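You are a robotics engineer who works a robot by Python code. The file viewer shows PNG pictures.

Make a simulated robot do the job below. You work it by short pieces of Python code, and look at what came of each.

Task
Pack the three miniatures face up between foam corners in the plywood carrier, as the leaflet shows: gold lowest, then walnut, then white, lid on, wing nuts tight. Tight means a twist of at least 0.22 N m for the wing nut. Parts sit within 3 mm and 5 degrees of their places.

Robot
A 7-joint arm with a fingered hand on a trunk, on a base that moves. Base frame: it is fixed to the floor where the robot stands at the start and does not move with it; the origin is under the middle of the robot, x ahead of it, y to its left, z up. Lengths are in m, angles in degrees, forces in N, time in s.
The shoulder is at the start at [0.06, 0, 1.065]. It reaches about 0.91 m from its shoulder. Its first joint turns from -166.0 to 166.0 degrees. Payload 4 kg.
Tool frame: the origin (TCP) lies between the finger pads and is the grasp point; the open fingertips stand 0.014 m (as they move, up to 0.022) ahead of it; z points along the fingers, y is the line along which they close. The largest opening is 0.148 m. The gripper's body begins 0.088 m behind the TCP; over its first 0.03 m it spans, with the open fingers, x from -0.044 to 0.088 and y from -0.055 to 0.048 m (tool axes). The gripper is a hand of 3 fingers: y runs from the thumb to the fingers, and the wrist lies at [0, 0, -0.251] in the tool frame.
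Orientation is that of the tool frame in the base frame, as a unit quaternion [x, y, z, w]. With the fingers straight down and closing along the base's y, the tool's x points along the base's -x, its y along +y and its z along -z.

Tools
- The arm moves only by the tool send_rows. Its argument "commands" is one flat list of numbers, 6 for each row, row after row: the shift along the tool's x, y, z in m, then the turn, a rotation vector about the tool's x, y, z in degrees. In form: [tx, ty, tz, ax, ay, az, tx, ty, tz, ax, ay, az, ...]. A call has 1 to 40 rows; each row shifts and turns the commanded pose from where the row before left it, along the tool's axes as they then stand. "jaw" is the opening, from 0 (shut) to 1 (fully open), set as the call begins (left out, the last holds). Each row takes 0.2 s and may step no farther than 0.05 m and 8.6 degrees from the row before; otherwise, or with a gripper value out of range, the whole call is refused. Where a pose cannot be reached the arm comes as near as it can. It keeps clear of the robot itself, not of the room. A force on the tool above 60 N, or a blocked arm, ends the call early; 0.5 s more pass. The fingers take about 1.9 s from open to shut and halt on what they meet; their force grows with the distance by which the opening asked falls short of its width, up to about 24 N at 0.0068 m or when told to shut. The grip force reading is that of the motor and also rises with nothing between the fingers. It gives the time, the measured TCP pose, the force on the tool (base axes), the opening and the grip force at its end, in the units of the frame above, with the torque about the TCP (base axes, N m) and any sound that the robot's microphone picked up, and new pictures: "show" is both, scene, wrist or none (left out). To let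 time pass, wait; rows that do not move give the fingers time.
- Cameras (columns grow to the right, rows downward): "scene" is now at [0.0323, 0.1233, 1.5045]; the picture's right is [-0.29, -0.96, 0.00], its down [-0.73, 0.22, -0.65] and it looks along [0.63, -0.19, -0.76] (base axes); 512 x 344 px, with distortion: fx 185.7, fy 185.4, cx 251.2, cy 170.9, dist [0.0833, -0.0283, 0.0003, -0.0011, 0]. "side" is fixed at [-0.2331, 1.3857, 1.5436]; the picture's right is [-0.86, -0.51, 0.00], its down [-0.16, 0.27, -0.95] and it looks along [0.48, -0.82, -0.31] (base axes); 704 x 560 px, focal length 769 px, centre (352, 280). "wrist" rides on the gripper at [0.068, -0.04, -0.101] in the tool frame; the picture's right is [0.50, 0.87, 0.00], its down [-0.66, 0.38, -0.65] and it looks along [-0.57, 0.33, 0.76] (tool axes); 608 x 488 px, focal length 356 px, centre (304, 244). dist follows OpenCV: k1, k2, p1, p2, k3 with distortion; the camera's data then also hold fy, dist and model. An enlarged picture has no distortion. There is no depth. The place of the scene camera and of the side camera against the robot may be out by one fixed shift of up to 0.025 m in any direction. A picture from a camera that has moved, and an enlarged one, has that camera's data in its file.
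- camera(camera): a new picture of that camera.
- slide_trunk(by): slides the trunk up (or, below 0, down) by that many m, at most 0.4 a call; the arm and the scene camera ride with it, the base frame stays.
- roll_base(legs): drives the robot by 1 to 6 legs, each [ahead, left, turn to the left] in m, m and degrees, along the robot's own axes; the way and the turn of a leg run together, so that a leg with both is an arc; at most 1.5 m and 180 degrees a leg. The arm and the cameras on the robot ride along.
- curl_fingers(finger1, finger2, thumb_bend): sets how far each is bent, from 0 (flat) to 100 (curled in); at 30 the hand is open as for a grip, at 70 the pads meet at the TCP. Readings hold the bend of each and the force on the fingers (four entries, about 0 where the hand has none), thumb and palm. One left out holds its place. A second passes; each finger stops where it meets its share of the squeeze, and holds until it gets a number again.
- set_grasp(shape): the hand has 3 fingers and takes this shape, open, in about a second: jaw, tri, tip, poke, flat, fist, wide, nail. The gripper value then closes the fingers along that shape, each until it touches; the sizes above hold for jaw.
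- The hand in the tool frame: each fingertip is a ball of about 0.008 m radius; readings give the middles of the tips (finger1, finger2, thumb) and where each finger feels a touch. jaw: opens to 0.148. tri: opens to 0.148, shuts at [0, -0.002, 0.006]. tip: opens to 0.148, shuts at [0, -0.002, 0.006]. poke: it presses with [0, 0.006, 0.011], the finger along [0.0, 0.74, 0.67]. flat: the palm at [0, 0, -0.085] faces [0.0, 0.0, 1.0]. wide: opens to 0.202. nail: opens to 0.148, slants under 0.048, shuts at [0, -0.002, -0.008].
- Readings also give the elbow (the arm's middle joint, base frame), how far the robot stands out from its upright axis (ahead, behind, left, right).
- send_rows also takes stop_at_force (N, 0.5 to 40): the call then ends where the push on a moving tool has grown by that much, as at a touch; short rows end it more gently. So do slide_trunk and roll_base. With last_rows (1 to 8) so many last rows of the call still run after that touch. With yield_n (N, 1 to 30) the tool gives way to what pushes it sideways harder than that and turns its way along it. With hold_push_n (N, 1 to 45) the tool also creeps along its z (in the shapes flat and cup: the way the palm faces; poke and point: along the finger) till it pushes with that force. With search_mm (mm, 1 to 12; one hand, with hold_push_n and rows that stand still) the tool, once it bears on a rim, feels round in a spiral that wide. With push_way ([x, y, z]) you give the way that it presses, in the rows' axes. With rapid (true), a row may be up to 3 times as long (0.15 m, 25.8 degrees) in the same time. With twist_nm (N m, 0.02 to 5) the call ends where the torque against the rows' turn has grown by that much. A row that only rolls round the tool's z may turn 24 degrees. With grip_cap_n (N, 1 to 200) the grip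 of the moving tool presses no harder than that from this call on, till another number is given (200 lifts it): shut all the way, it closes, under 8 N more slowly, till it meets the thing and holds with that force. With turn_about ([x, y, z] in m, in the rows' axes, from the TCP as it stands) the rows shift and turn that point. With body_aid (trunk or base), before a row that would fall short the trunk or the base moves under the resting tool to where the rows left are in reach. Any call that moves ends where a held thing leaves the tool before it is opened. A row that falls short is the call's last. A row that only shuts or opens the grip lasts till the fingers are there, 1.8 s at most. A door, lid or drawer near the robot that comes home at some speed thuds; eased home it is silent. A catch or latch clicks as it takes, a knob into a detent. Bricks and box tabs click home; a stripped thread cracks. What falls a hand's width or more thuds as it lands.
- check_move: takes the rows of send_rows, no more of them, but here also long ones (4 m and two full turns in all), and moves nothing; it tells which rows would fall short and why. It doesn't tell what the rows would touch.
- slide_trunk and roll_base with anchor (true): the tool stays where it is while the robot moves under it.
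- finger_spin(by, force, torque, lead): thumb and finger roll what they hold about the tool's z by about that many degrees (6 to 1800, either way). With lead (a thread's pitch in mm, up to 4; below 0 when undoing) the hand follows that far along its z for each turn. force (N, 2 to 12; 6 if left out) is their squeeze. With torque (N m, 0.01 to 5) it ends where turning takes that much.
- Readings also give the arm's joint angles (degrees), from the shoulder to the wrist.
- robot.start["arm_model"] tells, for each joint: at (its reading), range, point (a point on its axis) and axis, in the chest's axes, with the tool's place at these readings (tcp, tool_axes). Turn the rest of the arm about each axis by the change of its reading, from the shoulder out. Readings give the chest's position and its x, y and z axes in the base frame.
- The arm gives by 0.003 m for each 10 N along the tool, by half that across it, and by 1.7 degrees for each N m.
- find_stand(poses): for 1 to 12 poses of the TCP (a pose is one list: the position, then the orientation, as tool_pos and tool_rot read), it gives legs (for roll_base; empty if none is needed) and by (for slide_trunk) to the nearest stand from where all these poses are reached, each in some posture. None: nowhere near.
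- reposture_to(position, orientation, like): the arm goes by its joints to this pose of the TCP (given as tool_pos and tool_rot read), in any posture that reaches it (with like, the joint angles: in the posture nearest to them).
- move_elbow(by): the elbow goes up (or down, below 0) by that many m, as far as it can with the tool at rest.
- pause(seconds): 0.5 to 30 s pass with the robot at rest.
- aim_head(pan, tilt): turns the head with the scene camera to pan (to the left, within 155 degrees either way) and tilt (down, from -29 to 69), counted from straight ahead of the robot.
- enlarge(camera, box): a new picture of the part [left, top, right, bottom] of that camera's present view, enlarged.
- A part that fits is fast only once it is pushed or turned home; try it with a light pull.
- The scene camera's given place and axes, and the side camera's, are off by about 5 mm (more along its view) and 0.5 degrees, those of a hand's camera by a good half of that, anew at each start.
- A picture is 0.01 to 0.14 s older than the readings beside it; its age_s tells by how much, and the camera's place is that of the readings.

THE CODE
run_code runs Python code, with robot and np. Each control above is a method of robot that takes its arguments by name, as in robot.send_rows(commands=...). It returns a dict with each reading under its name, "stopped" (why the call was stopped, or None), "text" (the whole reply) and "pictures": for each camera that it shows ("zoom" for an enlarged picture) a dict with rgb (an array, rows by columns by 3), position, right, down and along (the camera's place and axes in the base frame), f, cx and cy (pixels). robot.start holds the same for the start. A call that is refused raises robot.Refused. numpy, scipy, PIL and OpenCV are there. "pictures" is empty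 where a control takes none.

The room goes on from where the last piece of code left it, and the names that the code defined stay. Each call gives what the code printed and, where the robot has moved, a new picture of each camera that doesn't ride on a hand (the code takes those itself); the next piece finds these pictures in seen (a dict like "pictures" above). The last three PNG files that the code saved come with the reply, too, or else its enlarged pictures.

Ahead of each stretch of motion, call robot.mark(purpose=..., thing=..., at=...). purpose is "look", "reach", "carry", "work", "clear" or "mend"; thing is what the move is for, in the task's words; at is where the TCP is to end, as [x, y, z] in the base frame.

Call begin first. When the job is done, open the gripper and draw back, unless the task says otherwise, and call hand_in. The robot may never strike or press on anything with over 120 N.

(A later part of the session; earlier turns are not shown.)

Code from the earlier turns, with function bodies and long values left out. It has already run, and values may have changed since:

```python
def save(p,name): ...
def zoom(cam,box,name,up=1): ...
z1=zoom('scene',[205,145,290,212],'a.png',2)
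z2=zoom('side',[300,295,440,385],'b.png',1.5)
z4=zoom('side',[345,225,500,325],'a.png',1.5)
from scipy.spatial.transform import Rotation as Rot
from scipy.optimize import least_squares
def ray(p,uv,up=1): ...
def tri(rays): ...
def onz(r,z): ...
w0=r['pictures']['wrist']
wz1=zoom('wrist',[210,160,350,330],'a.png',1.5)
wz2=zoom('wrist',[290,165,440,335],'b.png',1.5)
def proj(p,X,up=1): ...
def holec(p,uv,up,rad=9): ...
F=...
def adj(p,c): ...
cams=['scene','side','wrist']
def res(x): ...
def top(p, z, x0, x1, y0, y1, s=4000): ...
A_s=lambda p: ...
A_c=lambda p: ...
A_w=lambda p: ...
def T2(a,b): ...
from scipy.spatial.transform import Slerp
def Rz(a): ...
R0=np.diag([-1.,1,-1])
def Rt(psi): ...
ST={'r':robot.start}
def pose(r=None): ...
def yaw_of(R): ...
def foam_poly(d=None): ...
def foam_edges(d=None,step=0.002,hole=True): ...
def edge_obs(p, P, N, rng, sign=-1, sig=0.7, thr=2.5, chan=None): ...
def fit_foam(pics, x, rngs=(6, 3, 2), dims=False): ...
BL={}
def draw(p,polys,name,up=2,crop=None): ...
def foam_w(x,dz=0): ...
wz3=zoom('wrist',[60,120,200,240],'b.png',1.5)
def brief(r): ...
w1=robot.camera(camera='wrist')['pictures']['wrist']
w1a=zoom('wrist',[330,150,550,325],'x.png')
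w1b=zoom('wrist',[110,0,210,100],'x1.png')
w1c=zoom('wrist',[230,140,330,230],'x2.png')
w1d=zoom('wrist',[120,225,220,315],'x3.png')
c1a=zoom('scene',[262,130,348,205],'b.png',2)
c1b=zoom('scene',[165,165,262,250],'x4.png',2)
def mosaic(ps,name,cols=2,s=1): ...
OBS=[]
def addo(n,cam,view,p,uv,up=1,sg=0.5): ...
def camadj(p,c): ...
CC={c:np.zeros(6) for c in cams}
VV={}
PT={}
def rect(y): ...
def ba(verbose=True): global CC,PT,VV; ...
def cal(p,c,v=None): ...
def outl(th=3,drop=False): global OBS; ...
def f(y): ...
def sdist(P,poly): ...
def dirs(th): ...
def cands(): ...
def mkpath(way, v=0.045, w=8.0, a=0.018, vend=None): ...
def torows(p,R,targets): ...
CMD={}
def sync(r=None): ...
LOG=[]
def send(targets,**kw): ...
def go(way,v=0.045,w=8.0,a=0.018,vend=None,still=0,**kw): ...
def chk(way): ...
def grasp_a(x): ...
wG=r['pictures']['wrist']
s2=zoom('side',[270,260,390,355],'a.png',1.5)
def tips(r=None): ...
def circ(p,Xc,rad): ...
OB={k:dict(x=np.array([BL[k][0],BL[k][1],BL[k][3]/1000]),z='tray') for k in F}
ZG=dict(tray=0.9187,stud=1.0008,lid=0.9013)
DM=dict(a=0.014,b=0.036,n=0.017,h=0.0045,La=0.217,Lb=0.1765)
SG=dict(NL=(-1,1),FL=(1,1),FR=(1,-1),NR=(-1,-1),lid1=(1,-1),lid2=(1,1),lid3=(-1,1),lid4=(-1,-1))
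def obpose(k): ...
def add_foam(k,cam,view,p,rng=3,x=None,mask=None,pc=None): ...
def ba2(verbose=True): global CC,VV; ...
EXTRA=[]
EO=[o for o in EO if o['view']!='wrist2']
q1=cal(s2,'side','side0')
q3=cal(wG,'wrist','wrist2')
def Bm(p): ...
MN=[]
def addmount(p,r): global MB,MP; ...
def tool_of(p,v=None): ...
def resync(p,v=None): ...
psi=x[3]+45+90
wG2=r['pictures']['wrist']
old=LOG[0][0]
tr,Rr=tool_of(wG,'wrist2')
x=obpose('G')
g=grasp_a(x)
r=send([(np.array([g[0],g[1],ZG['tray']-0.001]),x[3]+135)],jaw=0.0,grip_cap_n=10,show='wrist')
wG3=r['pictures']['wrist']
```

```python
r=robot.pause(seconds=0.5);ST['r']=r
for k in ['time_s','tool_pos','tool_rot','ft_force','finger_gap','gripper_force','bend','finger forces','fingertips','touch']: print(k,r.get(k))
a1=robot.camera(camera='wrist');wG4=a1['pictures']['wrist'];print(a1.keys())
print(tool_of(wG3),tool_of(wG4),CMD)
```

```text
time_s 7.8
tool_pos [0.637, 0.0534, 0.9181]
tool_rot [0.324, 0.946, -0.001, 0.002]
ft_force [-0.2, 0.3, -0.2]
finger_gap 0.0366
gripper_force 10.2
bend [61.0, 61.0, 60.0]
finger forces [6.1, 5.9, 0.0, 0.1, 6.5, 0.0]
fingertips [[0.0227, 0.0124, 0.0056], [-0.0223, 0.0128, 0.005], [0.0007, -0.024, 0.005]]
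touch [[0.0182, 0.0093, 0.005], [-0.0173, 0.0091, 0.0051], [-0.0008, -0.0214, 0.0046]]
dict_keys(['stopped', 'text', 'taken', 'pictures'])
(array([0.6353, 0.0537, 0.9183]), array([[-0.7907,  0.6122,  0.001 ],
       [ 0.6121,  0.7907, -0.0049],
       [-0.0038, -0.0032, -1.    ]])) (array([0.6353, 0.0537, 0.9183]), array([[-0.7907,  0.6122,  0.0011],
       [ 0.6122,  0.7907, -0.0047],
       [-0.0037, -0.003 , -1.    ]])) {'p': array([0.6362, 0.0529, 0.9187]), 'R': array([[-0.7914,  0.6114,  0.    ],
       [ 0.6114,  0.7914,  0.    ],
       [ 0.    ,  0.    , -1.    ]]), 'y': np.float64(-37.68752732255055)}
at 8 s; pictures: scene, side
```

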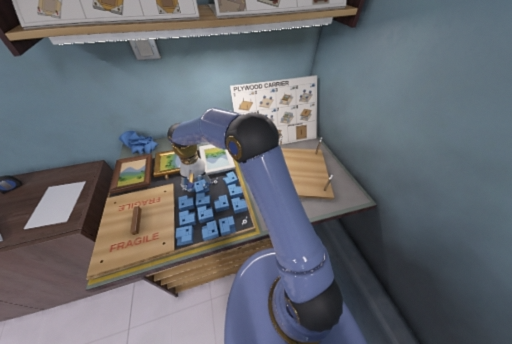

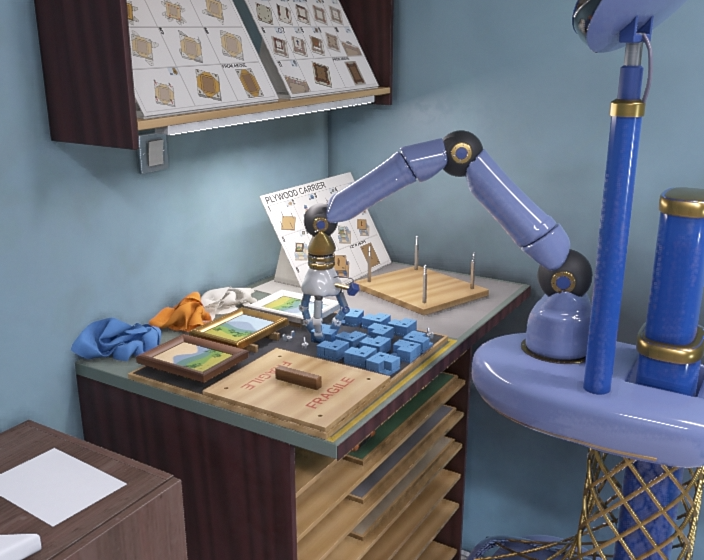

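```python
def handpic(p):
    q=dict(p);B=R0@MB;q['position']=R0@MP;q['right'],q['down'],q['along']=B.T;return camadj(q,CC['wrist'])
def fit6(q,x,prior_sd,rngs=(14,6,3),E=None,sign=-1):
    # x: hole xyz, angle deg, tilt x,y deg (in frame of q)
    x=np.array(x,float);x0=x.copy();E=foam_edges(DM) if E is None else E
    def RR(y): return Rot.from_rotvec(np.radians([y[4],y[5],0])).as_matrix()@Rz(y[3])
    for rng in rngs:
        R=RR(x);qq,n,ok=edge_obs(q,E[:,:3]@R.T+x[:3],E[:,3:6]@R.T,rng,sign=sign,sig=1.0,thr=3)
        def f(y): return np.r_[((proj(q,E[:,:3]@RR(y).T+y[:3])-qq)*n).sum(1)[ok]/0.8]
        sc=np.array([1e-3]*3+[1]*3);pw=1/np.array(prior_sd)
        for it in range(12):
            r0=f(x);J=np.array([(f(x+np.eye(6)[k]*sc[k]*1e-3)-r0)/(sc[k]*1e-3) for k in range(6)]).T
            cs=max(1.0,rng/2/(1+it));w=0.4/(1+(r0/cs)**2)**1.5
            x-=np.linalg.solve(J.T@(J*w[:,None])+np.diag(pw**2),J.T@(w*r0)+pw**2*(x-x0))
    r0=f(x);return x,(np.abs(r0)<1.5).sum(),np.median(np.abs(r0))*0.8,RR(x)
def held_fit(x0,name='c.png',sd=(0.003,0.003,0.001,4,0.7,0.7),rngs=(14,6,3)):
    p=robot.enlarge(camera='wrist',box=[170,70,440,290])['pictures']['zoom'];q=handpic(p)
    x,n,e,R=fit6(q,x0,sd,rngs)
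    P=np.c_[foam_poly(DM),np.zeros(6)];h=DM['h'];Hh=np.array([(-h,-h,0),(-h,h,0),(h,h,0),(h,-h,0)])
    if name: draw(q,[P@R.T+x[:3],Hh@R.T+x[:3]],name,1)
    print('held',np.round(x[:3]*1000,2),np.round(x[3:],2),n,round(e,2));return x
def in_hand(xw,p,psi): return np.r_[Rz(-psi)@(xw[:3]-p),xw[3]-psi,0,0]
x0=in_hand(obpose('G'),pose()[0],yaw_of(pose()[1]));print(x0)
HX=held_fit(x0)
def post(n): c=obpose('car');s=SG[n];return c[:3]+Rz(c[3])@[s[0]*DM['La']/2,s[1]*DM['Lb']/2,0]
def post_ang(n): return obpose('car')[3]+dict(NL=-90,FL=-180,FR=90,NR=0)[n]
def near(a,ref): return a+360*np.round((ref-a)/360)
def place_pose(n,hx,ref):
    psi=near(post_ang(n)-hx[3],ref);return post(n)[:2]-(Rz(psi)@hx[:3])[:2],psi
xy,psi=place_pose('FL',HX,-65);print(xy,psi)
robot.mark(purpose='carry',thing='foam corner',at=[float(xy[0]),float(xy[1]),0.927])
p0=CMD['p'];y0=CMD['y']
r=go([(p0[0],p0[1],0.985,y0,0.035),(xy[0]-0.02,xy[1]+0.07,1.045,psi,0.05),(xy[0],xy[1],1.038,psi)],still=1)
wP=robot.camera(camera='wrist')['pictures']['wrist'];save(wP,'a.png');addmount(wP,r)
HX=held_fit(HX,'b.png')
```

```text
[  -0.0003    0.0064    0.0016 -134.8755    0.        0.    ]
held [0.4  7.23 1.1 ] [-134.58    0.36   -0.02] 59 0.22
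[ 0.7322 -0.3464] -65.94101373791821
t 11.1 n 15 stop None p [ 0.7341 -0.3452  1.038 ] err mm [1.9 1.2 0. ] rot err [ 0.07 -0.32 -0.14] F [-0.5, -0.7, 0.2] gap 0.0353 q [20.8, 48.2, 6.2, 43.6, -4.5, 88.2, -40.4] chest 1.0644
held [0.75 4.48 1.01] [-137.99    0.55    0.19] 28 0.6
at 11 s; pictures: scene, side, c.png, a.png, b.png
```

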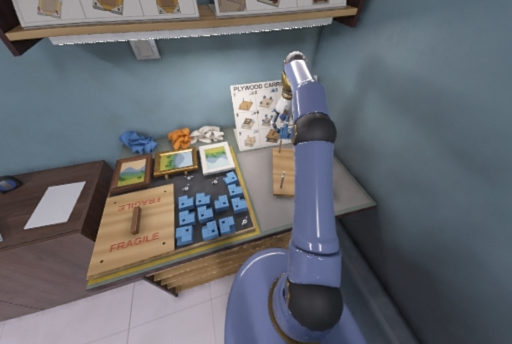

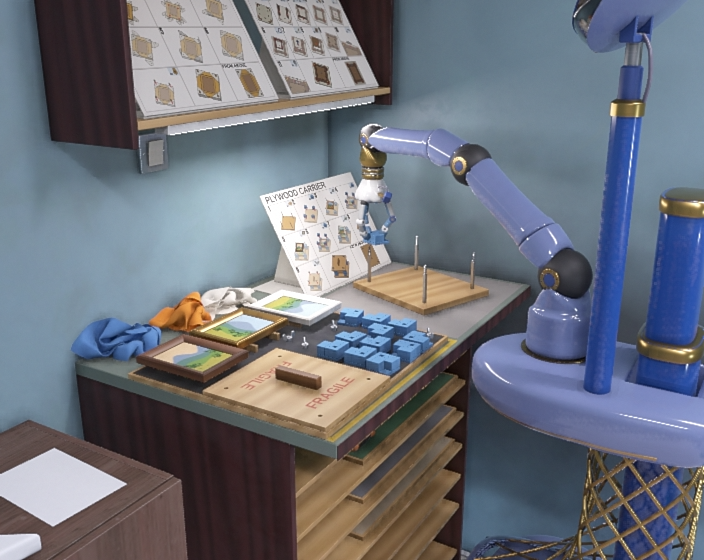

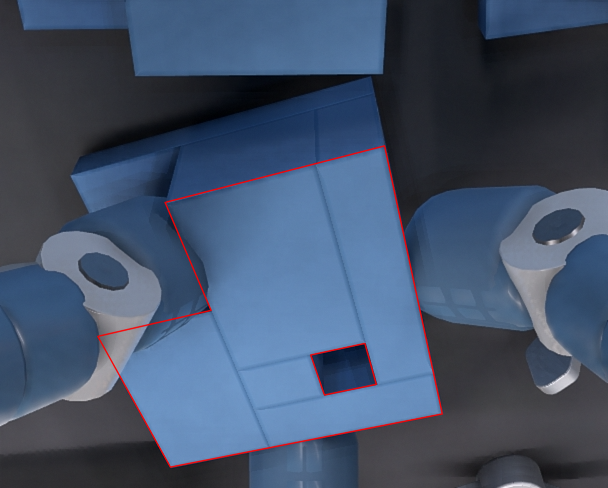

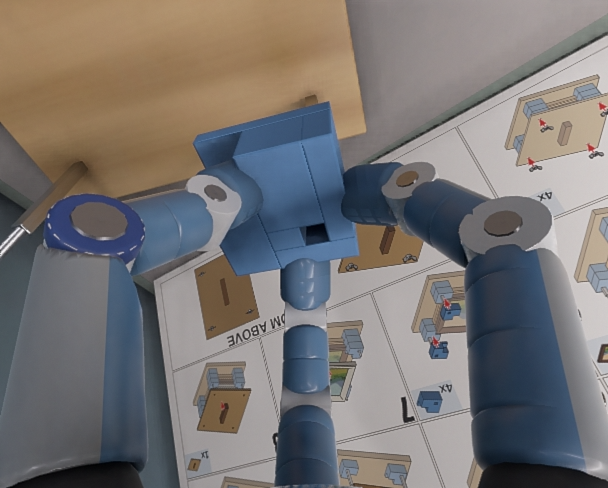

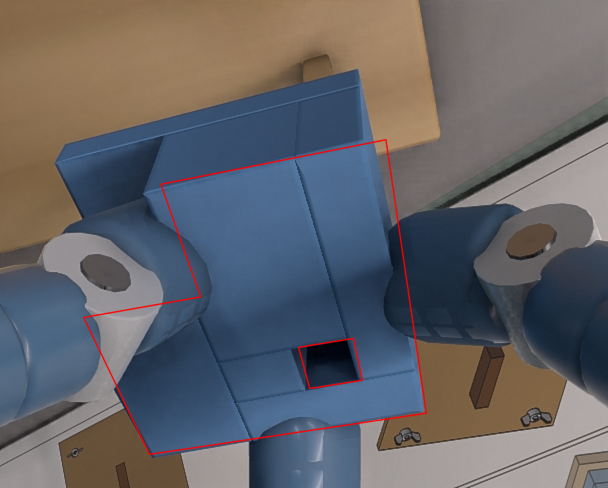

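```python
for k in ['time_s','finger_gap','gripper_force','bend','finger forces','fingertips','touch']: print(k,r.get(k))
s3=zoom('side',[335,195,425,285],'a.png',1.5)
for dz in (-0.004,-0.007):
    HX=held_fit([0.0004,0.007,dz,-135,0,0],'b.png',sd=(0.003,0.003,0.004,4,3,3),rngs=(14,8,4,3))
```

```text
time_s 11.1
finger_gap 0.0353
gripper_force 10.1
bend [64.0, 64.0, 61.0]
finger forces [4.6, 4.2, 0.1, 0.0, 11.8, 0.0]
fingertips [[0.0181, 0.011, 0.0043], [-0.0187, 0.0098, 0.0043], [0.0007, -0.024, 0.005]]
touch [[0.0179, 0.0073, 0.0065], [-0.0163, 0.0069, 0.0077], [0.0004, -0.0218, 0.0051]]
held [ 1.48  7.35 -3.13] [-135.47    3.56   -1.36] 21 0.14
held [ 1.6   7.2  -5.14] [-135.9     0.23    0.22] 14 0.08
at 11 s; pictures: a.png, b.png
```

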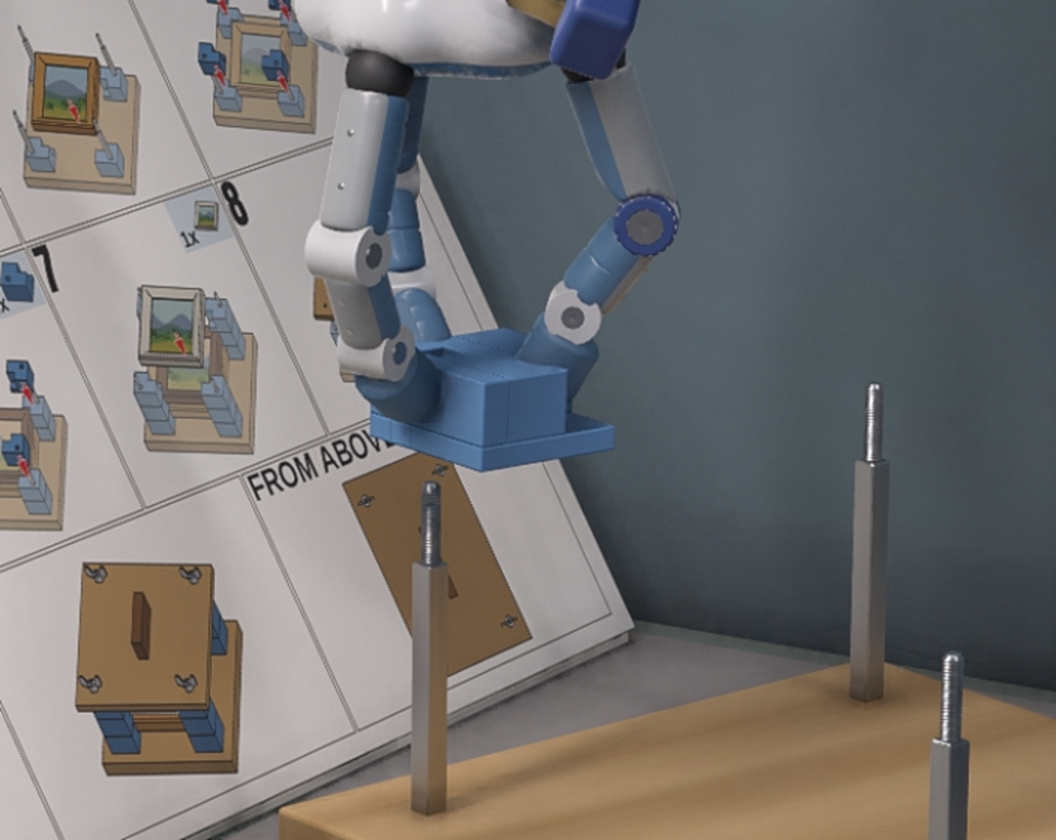

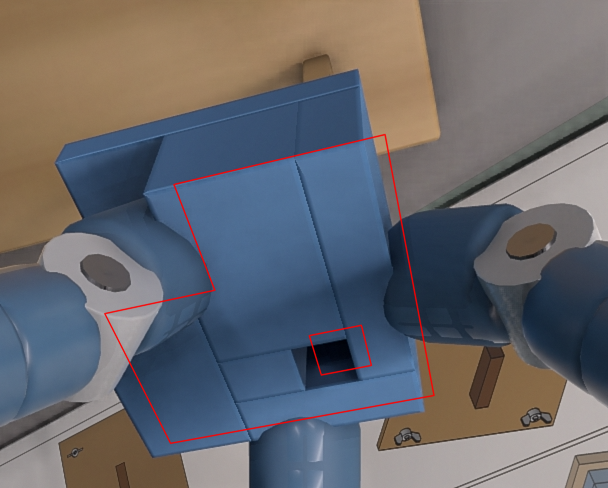

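```python
pz=robot.enlarge(camera='wrist',box=[170,70,440,290])['pictures']['zoom'];q=handpic(pz)
a,b,n=DM['a'],DM['b'],DM['n'];Hf=0.025
def RR(y): return Rot.from_rotvec(np.radians([y[4],y[5],0])).as_matrix()@Rz(y[3])
def pnp(q,L,uv,x0):
    s=least_squares(lambda y:(proj(q,np.array(L)@RR(y).T+y[:3])-np.array(uv)).ravel(),x0,x_scale=[1e-3]*3+[1]*3);return s.x,s.fun
print(proj(q,np.array([(b,-a,0),(-a,-a,0),(-a,b,0),(b,n,0)])@Rz(-134.6).T+[0.0004,0.0072,0.0011]))
L=[(b,-a,0),(-a,-a,0),(-a,b,0),(b,n,0),(b,-a,-Hf),(b,b,-Hf),(b,b,-0.019)]
uv=[(371,143),(423,410),(155,456),(145,193),(358,70),(66,146),(57,162)]
for sw in (0,1):
    L_=[(l[1],l[0],l[2]) for l in L] if sw else L
    print(pnp(q,L_,uv,[0,0.007,0,-135,0,0]))
```

```text
[[387.0862 145.0597]
 [443.9064 412.4891]
 [171.7858 466.4648]
 [167.137  202.0064]]
(array([   0.0015,    0.0042,    0.0004, -135.4294,    0.4624,    1.5777]), array([-3.11  , -0.8128,  1.7581, -0.7175, -1.4531, -0.2661,  2.4864,  0.9433,  2.325 ,  1.1975, -1.0249, -0.5051, -0.8719,  0.0466]))
(array([  0.0068,   0.0076,  -0.013 , -81.8635, -56.8468, 117.1924]), array([-25.1494,   2.8625,  -2.7471, -11.7511,  -5.2007,  14.3625,  41.007 , -10.099 ,   5.8893,   4.9521, -15.2896,  -1.1662,   3.1889,  -0.2405]))
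at 11 s; pictures: 059_zoom.png
```

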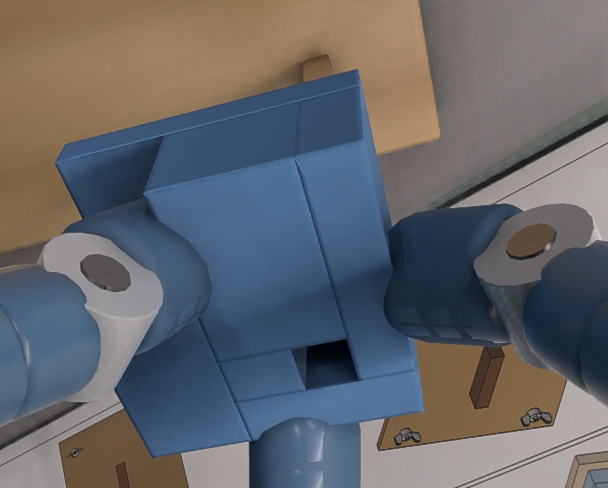

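```python
def foam_edges3(q,x):
    # top edges + bottom edges of faces that look toward the camera
    E=[foam_edges(DM)];a,b=DM['a'],DM['b'];R=RR(x);c=R.T@(q['position']-x[:3])
    sq=np.array([(-a,-a),(b,-a),(b,b),(-a,b)])
    for i in range(4):
        p_,q_=sq[i],sq[(i+1)%4];t=(q_-p_)/np.linalg.norm(q_-p_);nr=np.array([t[1],-t[0]])
        if (c[:2]-p_)@nr>0.015: E.append(np.array([[*(p_+(q_-p_)*s_),-0.025,*nr,0] for s_ in np.linspace(.1,.9,14)]))
    return np.vstack(E)
def held_fit(x0,name='c.png',sd=(0.003,0.003,0.001,4,1,1),starts=None):
    p=robot.enlarge(camera='wrist',box=[170,70,440,290])['pictures']['zoom'];q=handpic(p);best=None
    E=foam_edges3(q,np.array(x0,float))
    for dx,dy in starts or [(0,0)]+[(0.0022*np.cos(t),0.0022*np.sin(t)) for t in np.arange(6)*np.pi/3]:
        o=fit6(q,np.array(x0)+[dx,dy,0,0,0,0],sd,(10,6,3,2),E,sign=0)
        if best is None or o[1]>best[1]: best=o
    x,n,e,R=best
    P=np.c_[foam_poly(DM),np.zeros(6)];h=DM['h'];Hh=np.array([(-h,-h,0),(-h,h,0),(h,h,0),(h,-h,0)])
    if name: draw(q,[P@R.T+x[:3],Hh@R.T+x[:3]]+[(E[i:i+14,:3])@R.T+x[:3] for i in range(72,len(E),14)],name,1)
    print('held',np.round(x[:3]*1000,2),np.round(x[3:],2),n,round(e,2));return x
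HX=held_fit([0.001,0.0045,0.001,-135,0,0],'b.png')
def best_pose(p,r):
    t,R=pose(r);t2,R2=tool_of(p);Rm=Rot.from_matrix([R,R2]).mean().as_matrix();return 0.75*t+0.25*t2,Rm
def fixpic(p,r=None):
    t,R=best_pose(p,r or ST['r']);q=dict(p);q['position']=t+R@MP;q['right'],q['down'],q['along']=(R@MB).T;return q
def post_lines(n,z0=0.9073,z1=0.977,w=0.004):
    c=post(n);R=Rz(obpose('car')[3]);sq=np.array([(-w,-w,0),(w,-w,0),(w,w,0),(-w,w,0)])@R.T+[c[0],c[1],0]
    return [sq+[0,0,z0],sq+[0,0,z1],np.array([[c[0],c[1],z1],c])]
wPf=fixpic(wP);print(best_pose(wP,r),tool_of(wP)[0])
draw(cal(wPf,'wrist'),post_lines('FL')+post_lines('FR'),'a.png',2,(0,60,900,560))
t,R=best_pose(wP,r);Rh=R@R0;xw=t+Rh@HX[:3];Rw=Rh@RR(HX)
P=np.c_[foam_poly(DM),np.zeros(6)]
draw(cal(s3,'side','side0'),post_lines('FL')+post_lines('FR')+[P@Rw.T+xw,(P+[0,0,-.025])@Rw.T+xw],'c.png',1.5)
print('hole bottom',xw+Rw@[0,0,-0.025],'post',post('FL'))
```

```text
held [0.85 3.31 1.87] [-135.02    0.96    1.55] 60 0.2
(array([ 0.734 , -0.3455,  1.038 ]), array([[-0.4056,  0.914 ,  0.0051],
       [ 0.914 ,  0.4056,  0.0013],
       [-0.0009,  0.0051, -1.    ]])) [ 0.7335 -0.3463  1.0381]
hole bottom [ 0.7376 -0.3441  1.0149] post [ 0.739  -0.3438  1.0017]
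at 11 s; pictures: b.png, a.png, c.png
```

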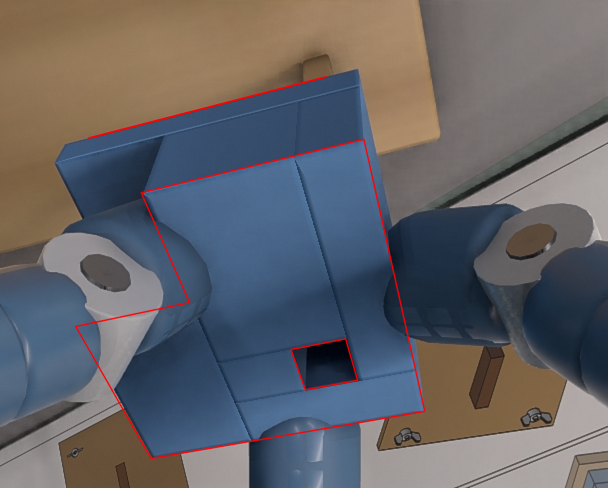

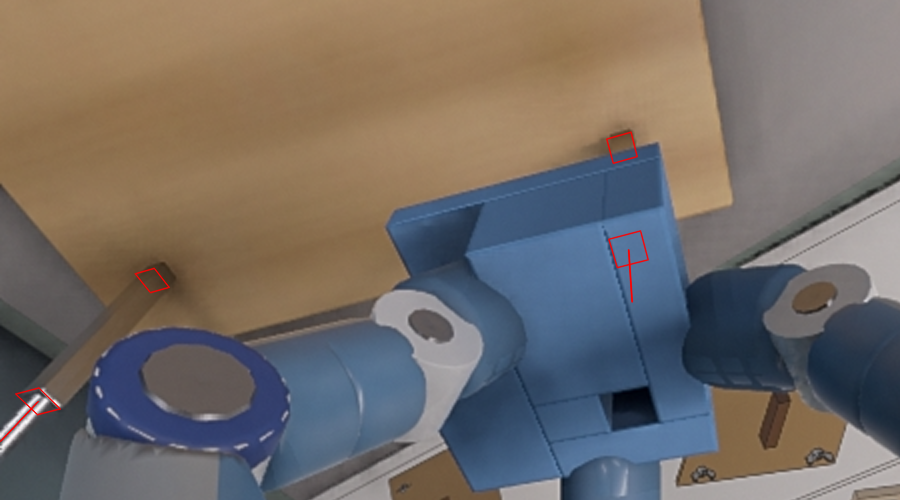

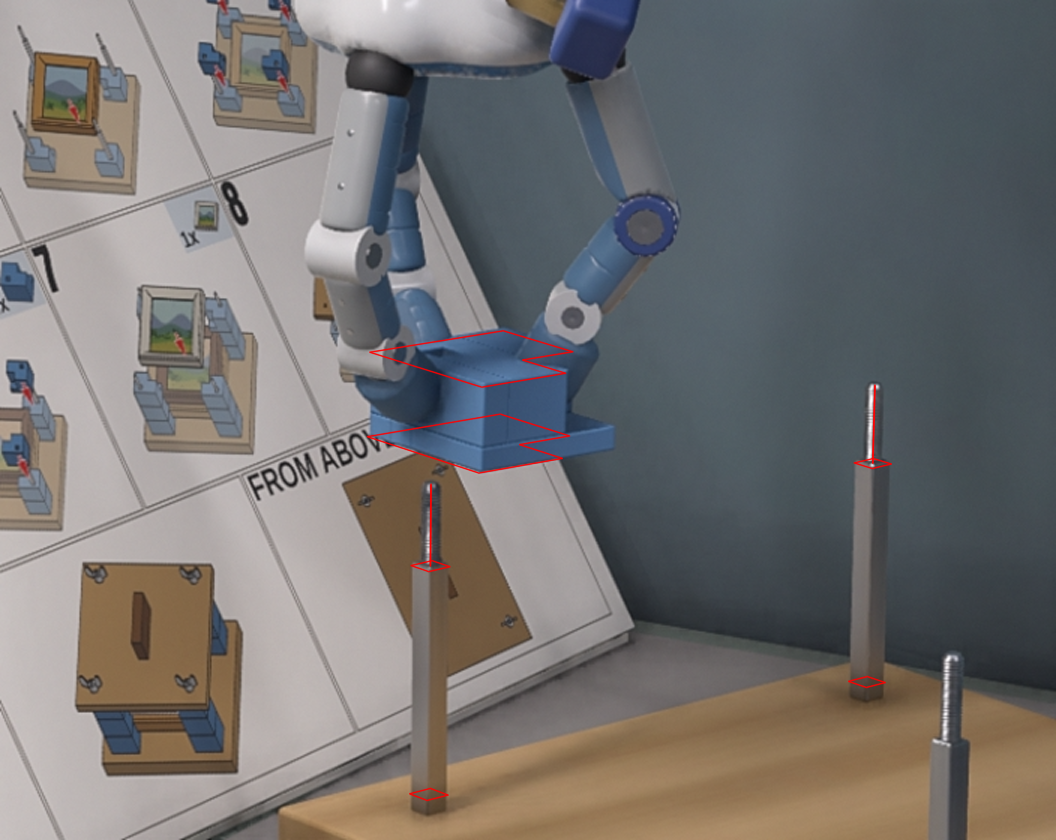

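```python
DM.update(mb=0.030,Hs=0.098)
def board_edges(D):
    A_,B_=D['La']/2+D['mb'],D['Lb']/2+D['mb'];sq=np.array([(-A_,-B_),(A_,-B_),(A_,B_),(-A_,B_)]);out=[]
    for i in range(4):
        p_,q_=sq[i],sq[(i+1)%4];t=(q_-p_)/np.linalg.norm(q_-p_)
        out+=[[*(p_+(q_-p_)*s_),-D['Hs'],t[1],-t[0],0] for s_ in np.linspace(.02,.98,50)]
    return np.array(out)
def add_board(cam,view,p,rng=3):
    x=obpose('car');E=board_edges(DM);R=Rz(x[3]);pc=cal(p,cam,view if view in VV else None);P=E[:,:3]@R.T+x[:3];N=E[:,3:]@R.T
    fr=((P-pc['position'])@pc['along']>0.02)
    q,n,ok=edge_obs(pc,P,N,rng,sign=-1,thr=7,chan=[1,0,-1],sig=0.8)
    ok&=fr&(((pc['position']-P)*N).sum(1)<-0.005)
    im=np.asarray(p['rgb']).astype(float);qi=np.clip(np.round(q+n*3).astype(int),0,[im.shape[1]-1,im.shape[0]-1]);c=im[qi[:,1],qi[:,0]]
    ok&=np.abs(c[:,0]-c[:,2])<16
    if ok.sum()>=4: EO.append(dict(ob='car',cam=cam,view=view,pic=p,kind='edge',model='board',q=q[ok],n=n[ok],idx=np.nonzero(ok)[0],sg=0.6))
    return ok.sum()
def lp(name,D):
    s=SG[name[0]] if isinstance(name,tuple) else SG[name];v=np.array([s[0]*D['La']/2,s[1]*D['Lb']/2,0])
    if isinstance(name,tuple): v=v+[name[1]*0.0039,name[2]*0.0039,-D['Hs']]
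    return v
MODELS=dict(foam=foam_edges,board=board_edges)
def ba2(verbose=True,its=5):
    obs_=sorted(set(o['ob'] for o in EO));views=list(dict.fromkeys(o['view'] for o in EO));zg=sorted(set(OB[k]['z'] for k in obs_));dm=list(DM)
    ix={};x0=[]
    for key,val in [(('c',c),CC[c]) for c in cams]+[(('v',v),VV.get(v,np.zeros(6))) for v in views]+[(('o',k),OB[k]['x']) for k in obs_]+[(('z',z),[ZG[z]]) for z in zg]+[(('d',0),[DM[d] for d in dm])]:
        ix[key]=np.arange(len(x0),len(x0)+len(val));x0+=list(val)
    x0=np.array(x0);ec={}
    def one(o,x):
        d=tuple(x[ix['d',0]]);D=dict(zip(dm,d));m=o.get('model','foam')
        q=camadj(o['pic'],x[ix['c',o['cam']]]+x[ix['v',o['view']]]);y=x[ix['o',o['ob']]];t=np.array([y[0],y[1],x[ix['z',OB[o['ob']]['z']]][0]]);R=Rz(y[2]*1000)
        if o['kind']=='pt': return (proj(q,t+R@lp(o['name'],D))[0]-o['q'])/o['sg']
        if (m,d) not in ec: ec[m,d]=MODELS[m](D)
        return ((proj(q,ec[m,d][o['idx'],:3]@R.T+t)-o['q'])*o['n']).sum(1)/o['sg']
    W=np.zeros(len(x0));prior=np.zeros(len(x0));W[ix['d',0]]=1/0.01;prior[ix['d',0]]=x0[ix['d',0]]
    for c in cams: W[ix['c',c]]=1/np.repeat((0.003,0.005) if c=='wrist' else (0.02,0.009),3)
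    for v in views: W[ix['v',v]]=1/np.repeat((0.0005,0.001),3)
    x=x0.copy()
    for it in range(its):
        Hs=np.diag(W**2+1e-3);g=W**2*(x-prior);rs=[]
        for key,val,sg in EXTRA:
            i=ix[key[:2]][key[2]];Hs[i,i]+=1/sg**2;g[i]+=(x[i]-val)/sg**2
        for o in EO:
            r0=one(o,x);cols=np.r_[ix['v',o['view']],ix['o',o['ob']],ix['z',OB[o['ob']]['z']],ix['d',0]];J=[]
            for c in cols: y=x.copy();y[c]+=1e-6;J.append((one(o,y)-r0)/1e-6)
            J=np.array(J).T;J=np.c_[J[:,:6],J];cols=np.r_[ix['c',o['cam']],cols]
            w=1/(1+(r0/(1.5 if o['kind']=='edge' else 3))**2)*(0.25 if o['kind']=='edge' else 1);Hs[np.ix_(cols,cols)]+=J.T@(J*w[:,None]);g[cols]+=J.T@(w*r0);rs.append(r0);o['res']=r0
        x-=np.linalg.solve(Hs,g)
    sd=np.sqrt(np.diag(np.linalg.inv(Hs)))
    for c in cams: CC[c]=x[ix['c',c]]
    for v in views: VV[v]=x[ix['v',v]]
    for k in obs_: OB[k]['x']=x[ix['o',k]]
    for z in zg: ZG[z]=float(x[ix['z',z]][0])
    DM.update(zip(dm,map(float,x[ix['d',0]])))
    if verbose:
        print('wrist',np.round(CC['wrist']*1000,2),np.round(sd[ix['c','wrist']]*1000,2))
        for v in views[-int(verbose):]: print(v,np.round(VV[v]*1000,2),'res',np.round(np.median(np.abs(np.concatenate([o['res'] for o in EO if o['view']==v]))),2))
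        print({k:round(v,4) for k,v in ZG.items()},{k:round(v,5) for k,v in DM.items()},'car',obpose('car'))
# use the steadier tool readings for the earlier wrist views
rd={'wrist0':robot.start,'wrist1':dict(tool_pos=[0.3857,-0.3179,1.2208],tool_rot=[-0.001,1,0,0]),'wrist2':LOG[0][1],'wrist3':LOG[1][1]}
MP=np.array([0.068,-0.040,-0.1015]);_c={}
def addmount(p,r):
    global MB
    t,R=pose(r);MN.append((R.T@Bm(p),R.T@(p['position']-t)))
for o in EO:
    if o['cam']=='wrist':
        if id(o['pic']) not in _c: _c[id(o['pic'])]=(o['pic'],fixpic(o['pic'],rd[o['view']]))
        o['pic']=_c[id(o['pic'])][1]
ba2(False)
fx=lambda p,v:fixpic(p,rd[v])
BP=[('wrist','wrist1',fx(w1b,'wrist1')),('wrist','wrist1',fx(w1c,'wrist1')),('wrist','wrist1',fx(w1d,'wrist1')),('wrist','wrist0',fx(wz3,'wrist0')),('scene','scene1',c1a),('side','side0',z4),('wrist','wP1',wPf)]
for rng in (12,3):
    EO=[o for o in EO if o.get('model')!='board']
    print([add_board(*b_,rng if b_[1]!='wP1' else min(rng,5)) for b_ in BP]);ba2(8)
def show_board(p,cam,view,name,up=2,crop=None):
    x=obpose('car');E=board_edges(DM);P=E[:,:3]@Rz(x[3]).T+x[:3];q=cal(p,cam,view)
    P=P[(P-q['position'])@q['along']>0.03]
    draw(q,[P[i:i+2] for i in range(0,len(P)-1,2)]+sum([post_lines(n,x[2]-DM['Hs'],x[2]-0.024) for n in ('NL','FL','FR','NR') if (post(n)-q['position'])@q['along']>0.03],[]),name,up,crop)
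show_board(wPf,'wrist','wP1','a.png',2,(0,0,900,560));show_board(z4,'side','side0','b.png',1.5)
```

```text
[np.int64(21), np.int64(25), np.int64(42), np.int64(29), np.int64(96), np.int64(92), np.int64(38)]
wrist [-1.24 -0.81  0.66 -1.07  4.5   2.09] [0.89 2.04 2.29 0.84 1.19 1.25]
scene0 [-0.04 -0.05 -0.03 -0.01 -0.04  0.19] res 0.09
side0 [-0.   -0.01 -0.01 -0.01 -0.01  0.  ] res 0.21
wrist0 [-0.13 -0.56  0.13  0.44 -0.73  1.01] res 0.11
wrist1 [-0.03  0.06  0.25 -0.16  0.52 -0.19] res 0.16
scene1 [ 0.03  0.04  0.02  0.07  0.02 -0.15] res 0.1
wrist2 [ 0.07  0.2  -0.19 -0.13  0.41 -0.11] res 0.19
wrist3 [ 0.31  0.17  0.07 -0.14  0.4  -0.31] res 0.25
wP1 [-0.26  0.11 -0.24 -0.06 -0.41 -0.32] res 0.11
{'tray': 0.919, 'stud': 1.0011, 'lid': 0.9018} {'a': 0.01408, 'b': 0.03608, 'n': 0.01706, 'h': 0.00447, 'La': 0.21595, 'Lb': 0.1761, 'mb': 0.03148, 'Hs': 0.10038} car [  0.6075  -0.3888   1.0011 -20.512 ]
[np.int64(21), np.int64(26), np.int64(41), np.int64(30), np.int64(93), np.int64(91), np.int64(43)]
wrist [-1.3  -0.72  0.74 -1.07  4.5   2.08] [0.89 2.04 2.29 0.84 1.19 1.24]
scene0 [-0.04 -0.05 -0.03 -0.   -0.03  0.19] res 0.09
side0 [-0.   -0.01 -0.01 -0.01 -0.01  0.  ] res 0.21
wrist0 [-0.15 -0.56  0.13  0.44 -0.77  1.02] res 0.11
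wrist1 [-0.02  0.06  0.25 -0.16  0.49 -0.18] res 0.16
scene1 [ 0.03  0.04  0.01  0.06  0.01 -0.15] res 0.1
wrist2 [ 0.09  0.22 -0.21 -0.14  0.42 -0.1 ] res 0.19
wrist3 [ 0.33  0.19  0.04 -0.14  0.4  -0.3 ] res 0.25
wP1 [-0.29  0.07 -0.19 -0.04 -0.37 -0.35] res 0.2
{'tray': 0.9191, 'stud': 1.0011, 'lid': 0.9019} {'a': 0.01408, 'b': 0.03607, 'n': 0.01706, 'h': 0.00447, 'La': 0.21592, 'Lb': 0.17607, 'mb': 0.03147, 'Hs': 0.10036} car [  0.6076  -0.3888   1.0011 -20.5106]
at 11 s; pictures: a.png, b.png
```

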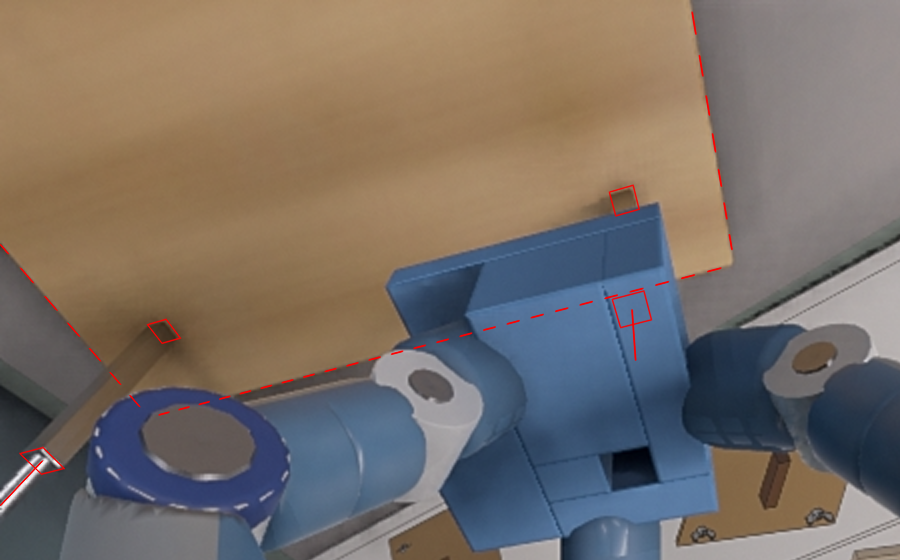

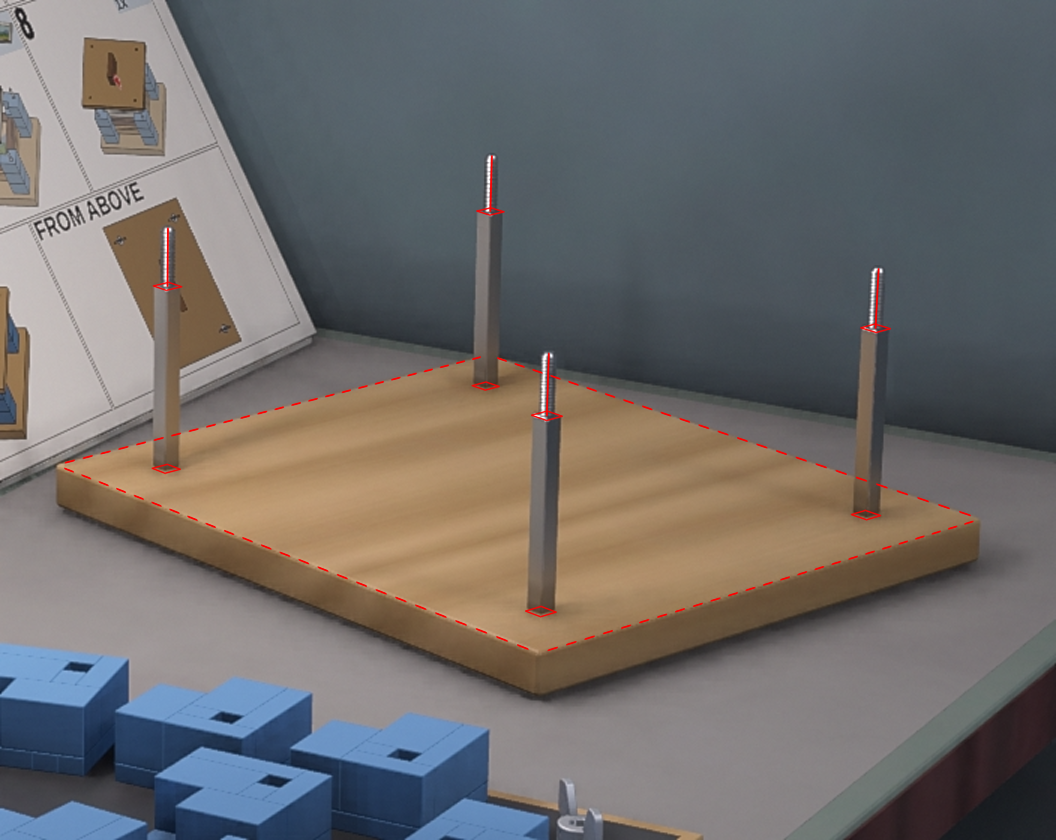

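```python
def tool_true(pf,v):
    # tool pose (in the flipped hand frame) that the adjusted view implies
    q=cal(pf,'wrist',v);h=handpic(pf);Rh=Bm(q)@Bm(h).T;return q['position']-Rh@h['position'],Rh
def aim(n,hx,zb,ref,k=0.7):
    # tool pose that puts the hole's bottom on the post's axis at height zb
    Rb=Rot.from_rotvec(np.radians([k*hx[4],k*hx[5],0])).as_matrix()@Rz(hx[3])
    Rh=Rz(post_ang(n))@Rb.T
    return np.r_[post(n)[:2],zb]-Rh@(hx[:3]+RR(hx)@[0,0,-0.025]),Rh@R0
def line(p1,R1,n,ease=True):
    p0,Ra=CMD['p'],CMD['R'];sl=Slerp([0,1],Rot.from_matrix([Ra,R1]));ts=np.arange(1,n+1)/n
    if ease: ts=ts*ts*(3-2*ts)
    return [(p0+(p1-p0)*t,sl(t).as_matrix()) for t in ts]
def rep(r):
    p,R=pose(r);print('t',r['time_s'],'stop',r['stopped'],'p',p,'err',np.round((p-CMD['p'])*1000,1),'rot',np.round(np.degrees(Rot.from_matrix(R@CMD['R'].T).as_rotvec()),2),'F',r['ft_force'],'T',r['wrist_torque'],'gap',r['finger_gap'],'ff',r['finger forces'])
HX=held_fit(HX,None,starts=[(0,0)])
t,Rh=tool_true(wPf,'wP1');print(t,pose()[0],CMD['p'],'hole',t+Rh@(HX[:3]+RR(HX)@[0,0,-0.025]),post('FL'))
p1,R1=aim('FL',HX,ZG['stud']+0.002,CMD['y']);print(p1)
r=send(line(p1,R1,3));rep(r)
wP2=fixpic(robot.camera(camera='wrist')['pictures']['wrist']);add_board('wrist','wP2',wP2,4);ba2(1,3)
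HX=held_fit(HX,'b.png',starts=[(0,0)])
t,Rh=tool_true(wP2,'wP2');print(t,'hole',t+Rh@(HX[:3]+RR(HX)@[0,0,-0.025]),post('FL'))
s3=zoom('side',[335,205,425,295],'a.png',1.5)
```

```text
held [0.83 3.3  1.48] [-134.78    1.33    1.93] 62 0.2
[ 0.734  -0.3462  1.039 ] [ 0.7341 -0.3452  1.038 ] [ 0.7322 -0.3464  1.038 ] hole [ 0.7376 -0.3446  1.0155] [ 0.7396 -0.3441  1.0011]
[ 0.7362 -0.3451  1.0267]
t 12.1 stop None p [ 0.7365 -0.343   1.0276] err [0.3 2.1 0.9] rot [-0.01 -0.06  0.07] F [0.0, 0.2, 0.1] T [-0.01, -0.02, 0.03] gap 0.0351 ff [4.1, 4.0, 0.1, 0.0, 11.4, 0.1]
wrist [-1.04 -0.38  1.57 -1.1   3.93  2.67] [0.79 2.03 2.23 0.84 1.14 1.17]
wP2 [-0.25  0.53  0.19 -0.59 -0.19 -0.21] res 0.13
{'tray': 0.9187, 'stud': 1.0008, 'lid': 0.9016} {'a': 0.01407, 'b': 0.03606, 'n': 0.01705, 'h': 0.00447, 'La': 0.21584, 'Lb': 0.17601, 'mb': 0.03146, 'Hs': 0.10033} car [  0.608   -0.3884   1.0008 -20.5557]
held [1.37 3.99 0.94] [-134.88    0.89    2.06] 60 0.2
[ 0.737  -0.3437  1.0277] hole [ 0.7411 -0.343   1.0036] [ 0.7399 -0.3439  1.0008]
at 12 s; pictures: scene, side, b.png, a.png
```

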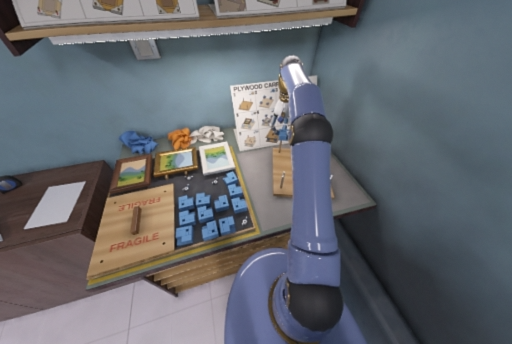

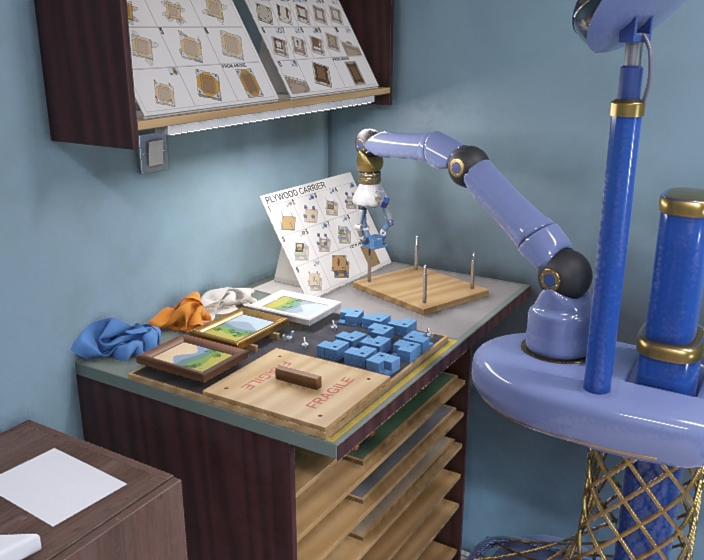

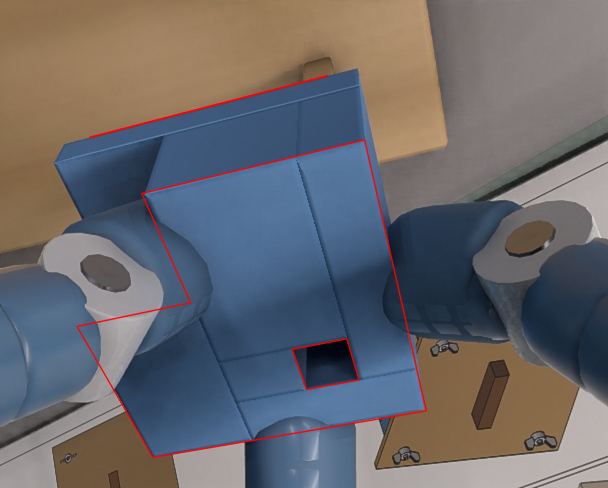

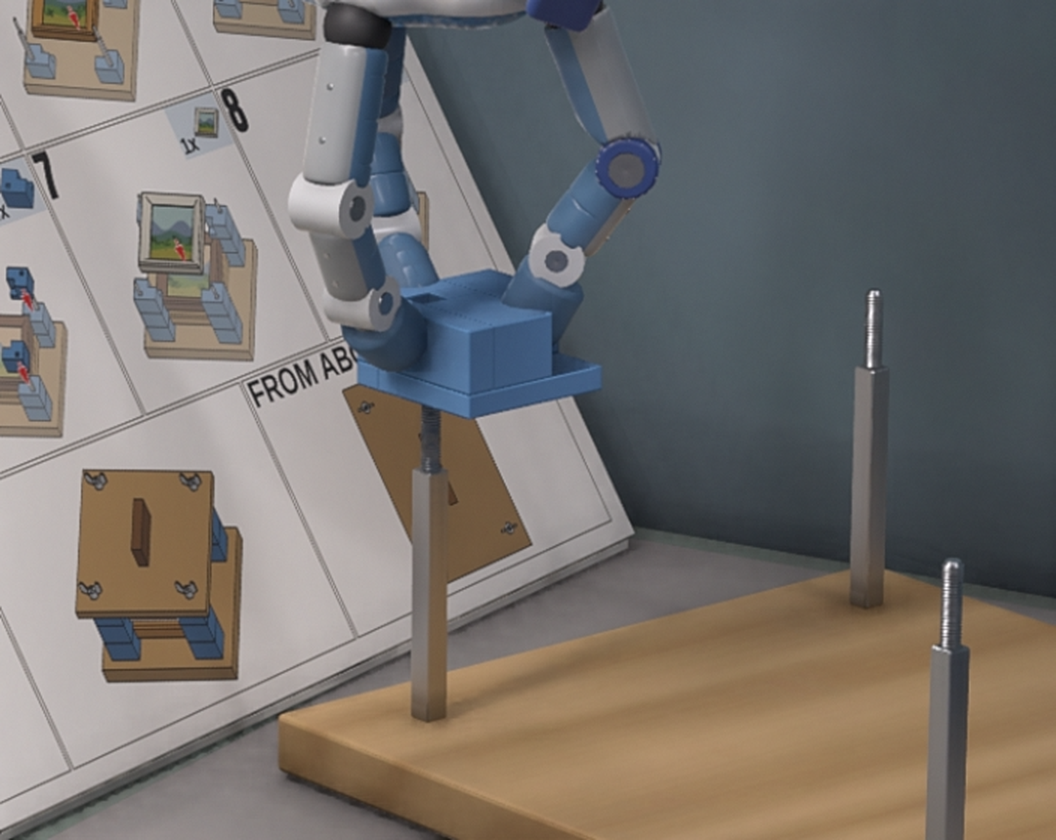

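```python
hb=t+Rh@(HX[:3]+RR(HX)@[0,0,-0.025]);d=post('FL')-hb
p1=CMD['p']+[d[0],d[1],-0.002];zend=CMD['p'][2]-(hb[2]-(ZG['stud']-0.100))-0.002
n=int(np.ceil((p1[2]-zend)/0.005))
tg=[(p1,CMD['R'])]+[(np.r_[p1[:2],z],CMD['R']) for z in np.linspace(p1[2],zend,n+1)[1:]]
Rc=CMD['R'].copy()
r=robot.send_rows(commands=torows(CMD['p'],CMD['R'],tg),stop_at_force=5);ST['r']=r
print(r['text']);print(p1,zend)
s3=zoom('side',[335,205,425,295],'a.png',1.5)
pz=zoom('wrist',[170,70,440,290],'b.png')
```

```text
time_s: 17.3
tool_pos: [0.7368, -0.3448, 0.926]
tool_rot: [0.542, 0.84, -0.013, 0.007]
ft_force: [-1.5, -0.3, 1.1]
wrist_torque: [0.0, 0.0, 0.01]
finger_gap: 0.0355
gripper_force: 9.8
shape: jaw
bend: [63.0, 64.0, 60.0]
finger forces: [5.3, 3.4, 0.0, 0.0, 12.7, 0.0]
fingertips: [[0.0211, 0.0087, 0.0043], [-0.0188, 0.0088, 0.0041], [0.0007, -0.024, 0.005]]
touch: [[0.0174, 0.0056, 0.0046], [-0.0174, 0.005, 0.0059], [-0.0002, -0.0223, 0.0049]]
joint angles: [19.9, 51.1, 5.2, 58.3, -6.0, 70.7, -38.9]
elbow: [0.4319, -0.2532, 1.2484]
joints allow a turn about the tool's z of: [230.0, -150.0]
trunk travel left (down, up): [-0.5, 0.09]
robot x, y, heading: [0.1048, -0.1601, 0.1]
stands out: [0.69, 0.353, 0.319, 0.299]
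chest position: [0.1028, -0.1599, 1.0644]
chest axes: [[1.0, 0.0022, 0.0001], [-0.0022, 1.0, 0.0], [-0.0001, 0.0, 1.0]]
head pan, tilt: [-16.7, 49.2]
stopped in row 22: the force on the tool changed by as much as was asked; the commanded pose now lies on the row's line, as far along as the tool got
[ 0.735  -0.3459  1.0247] 0.9218663677993463
at 17 s; pictures: scene, side, a.png, b.png
```

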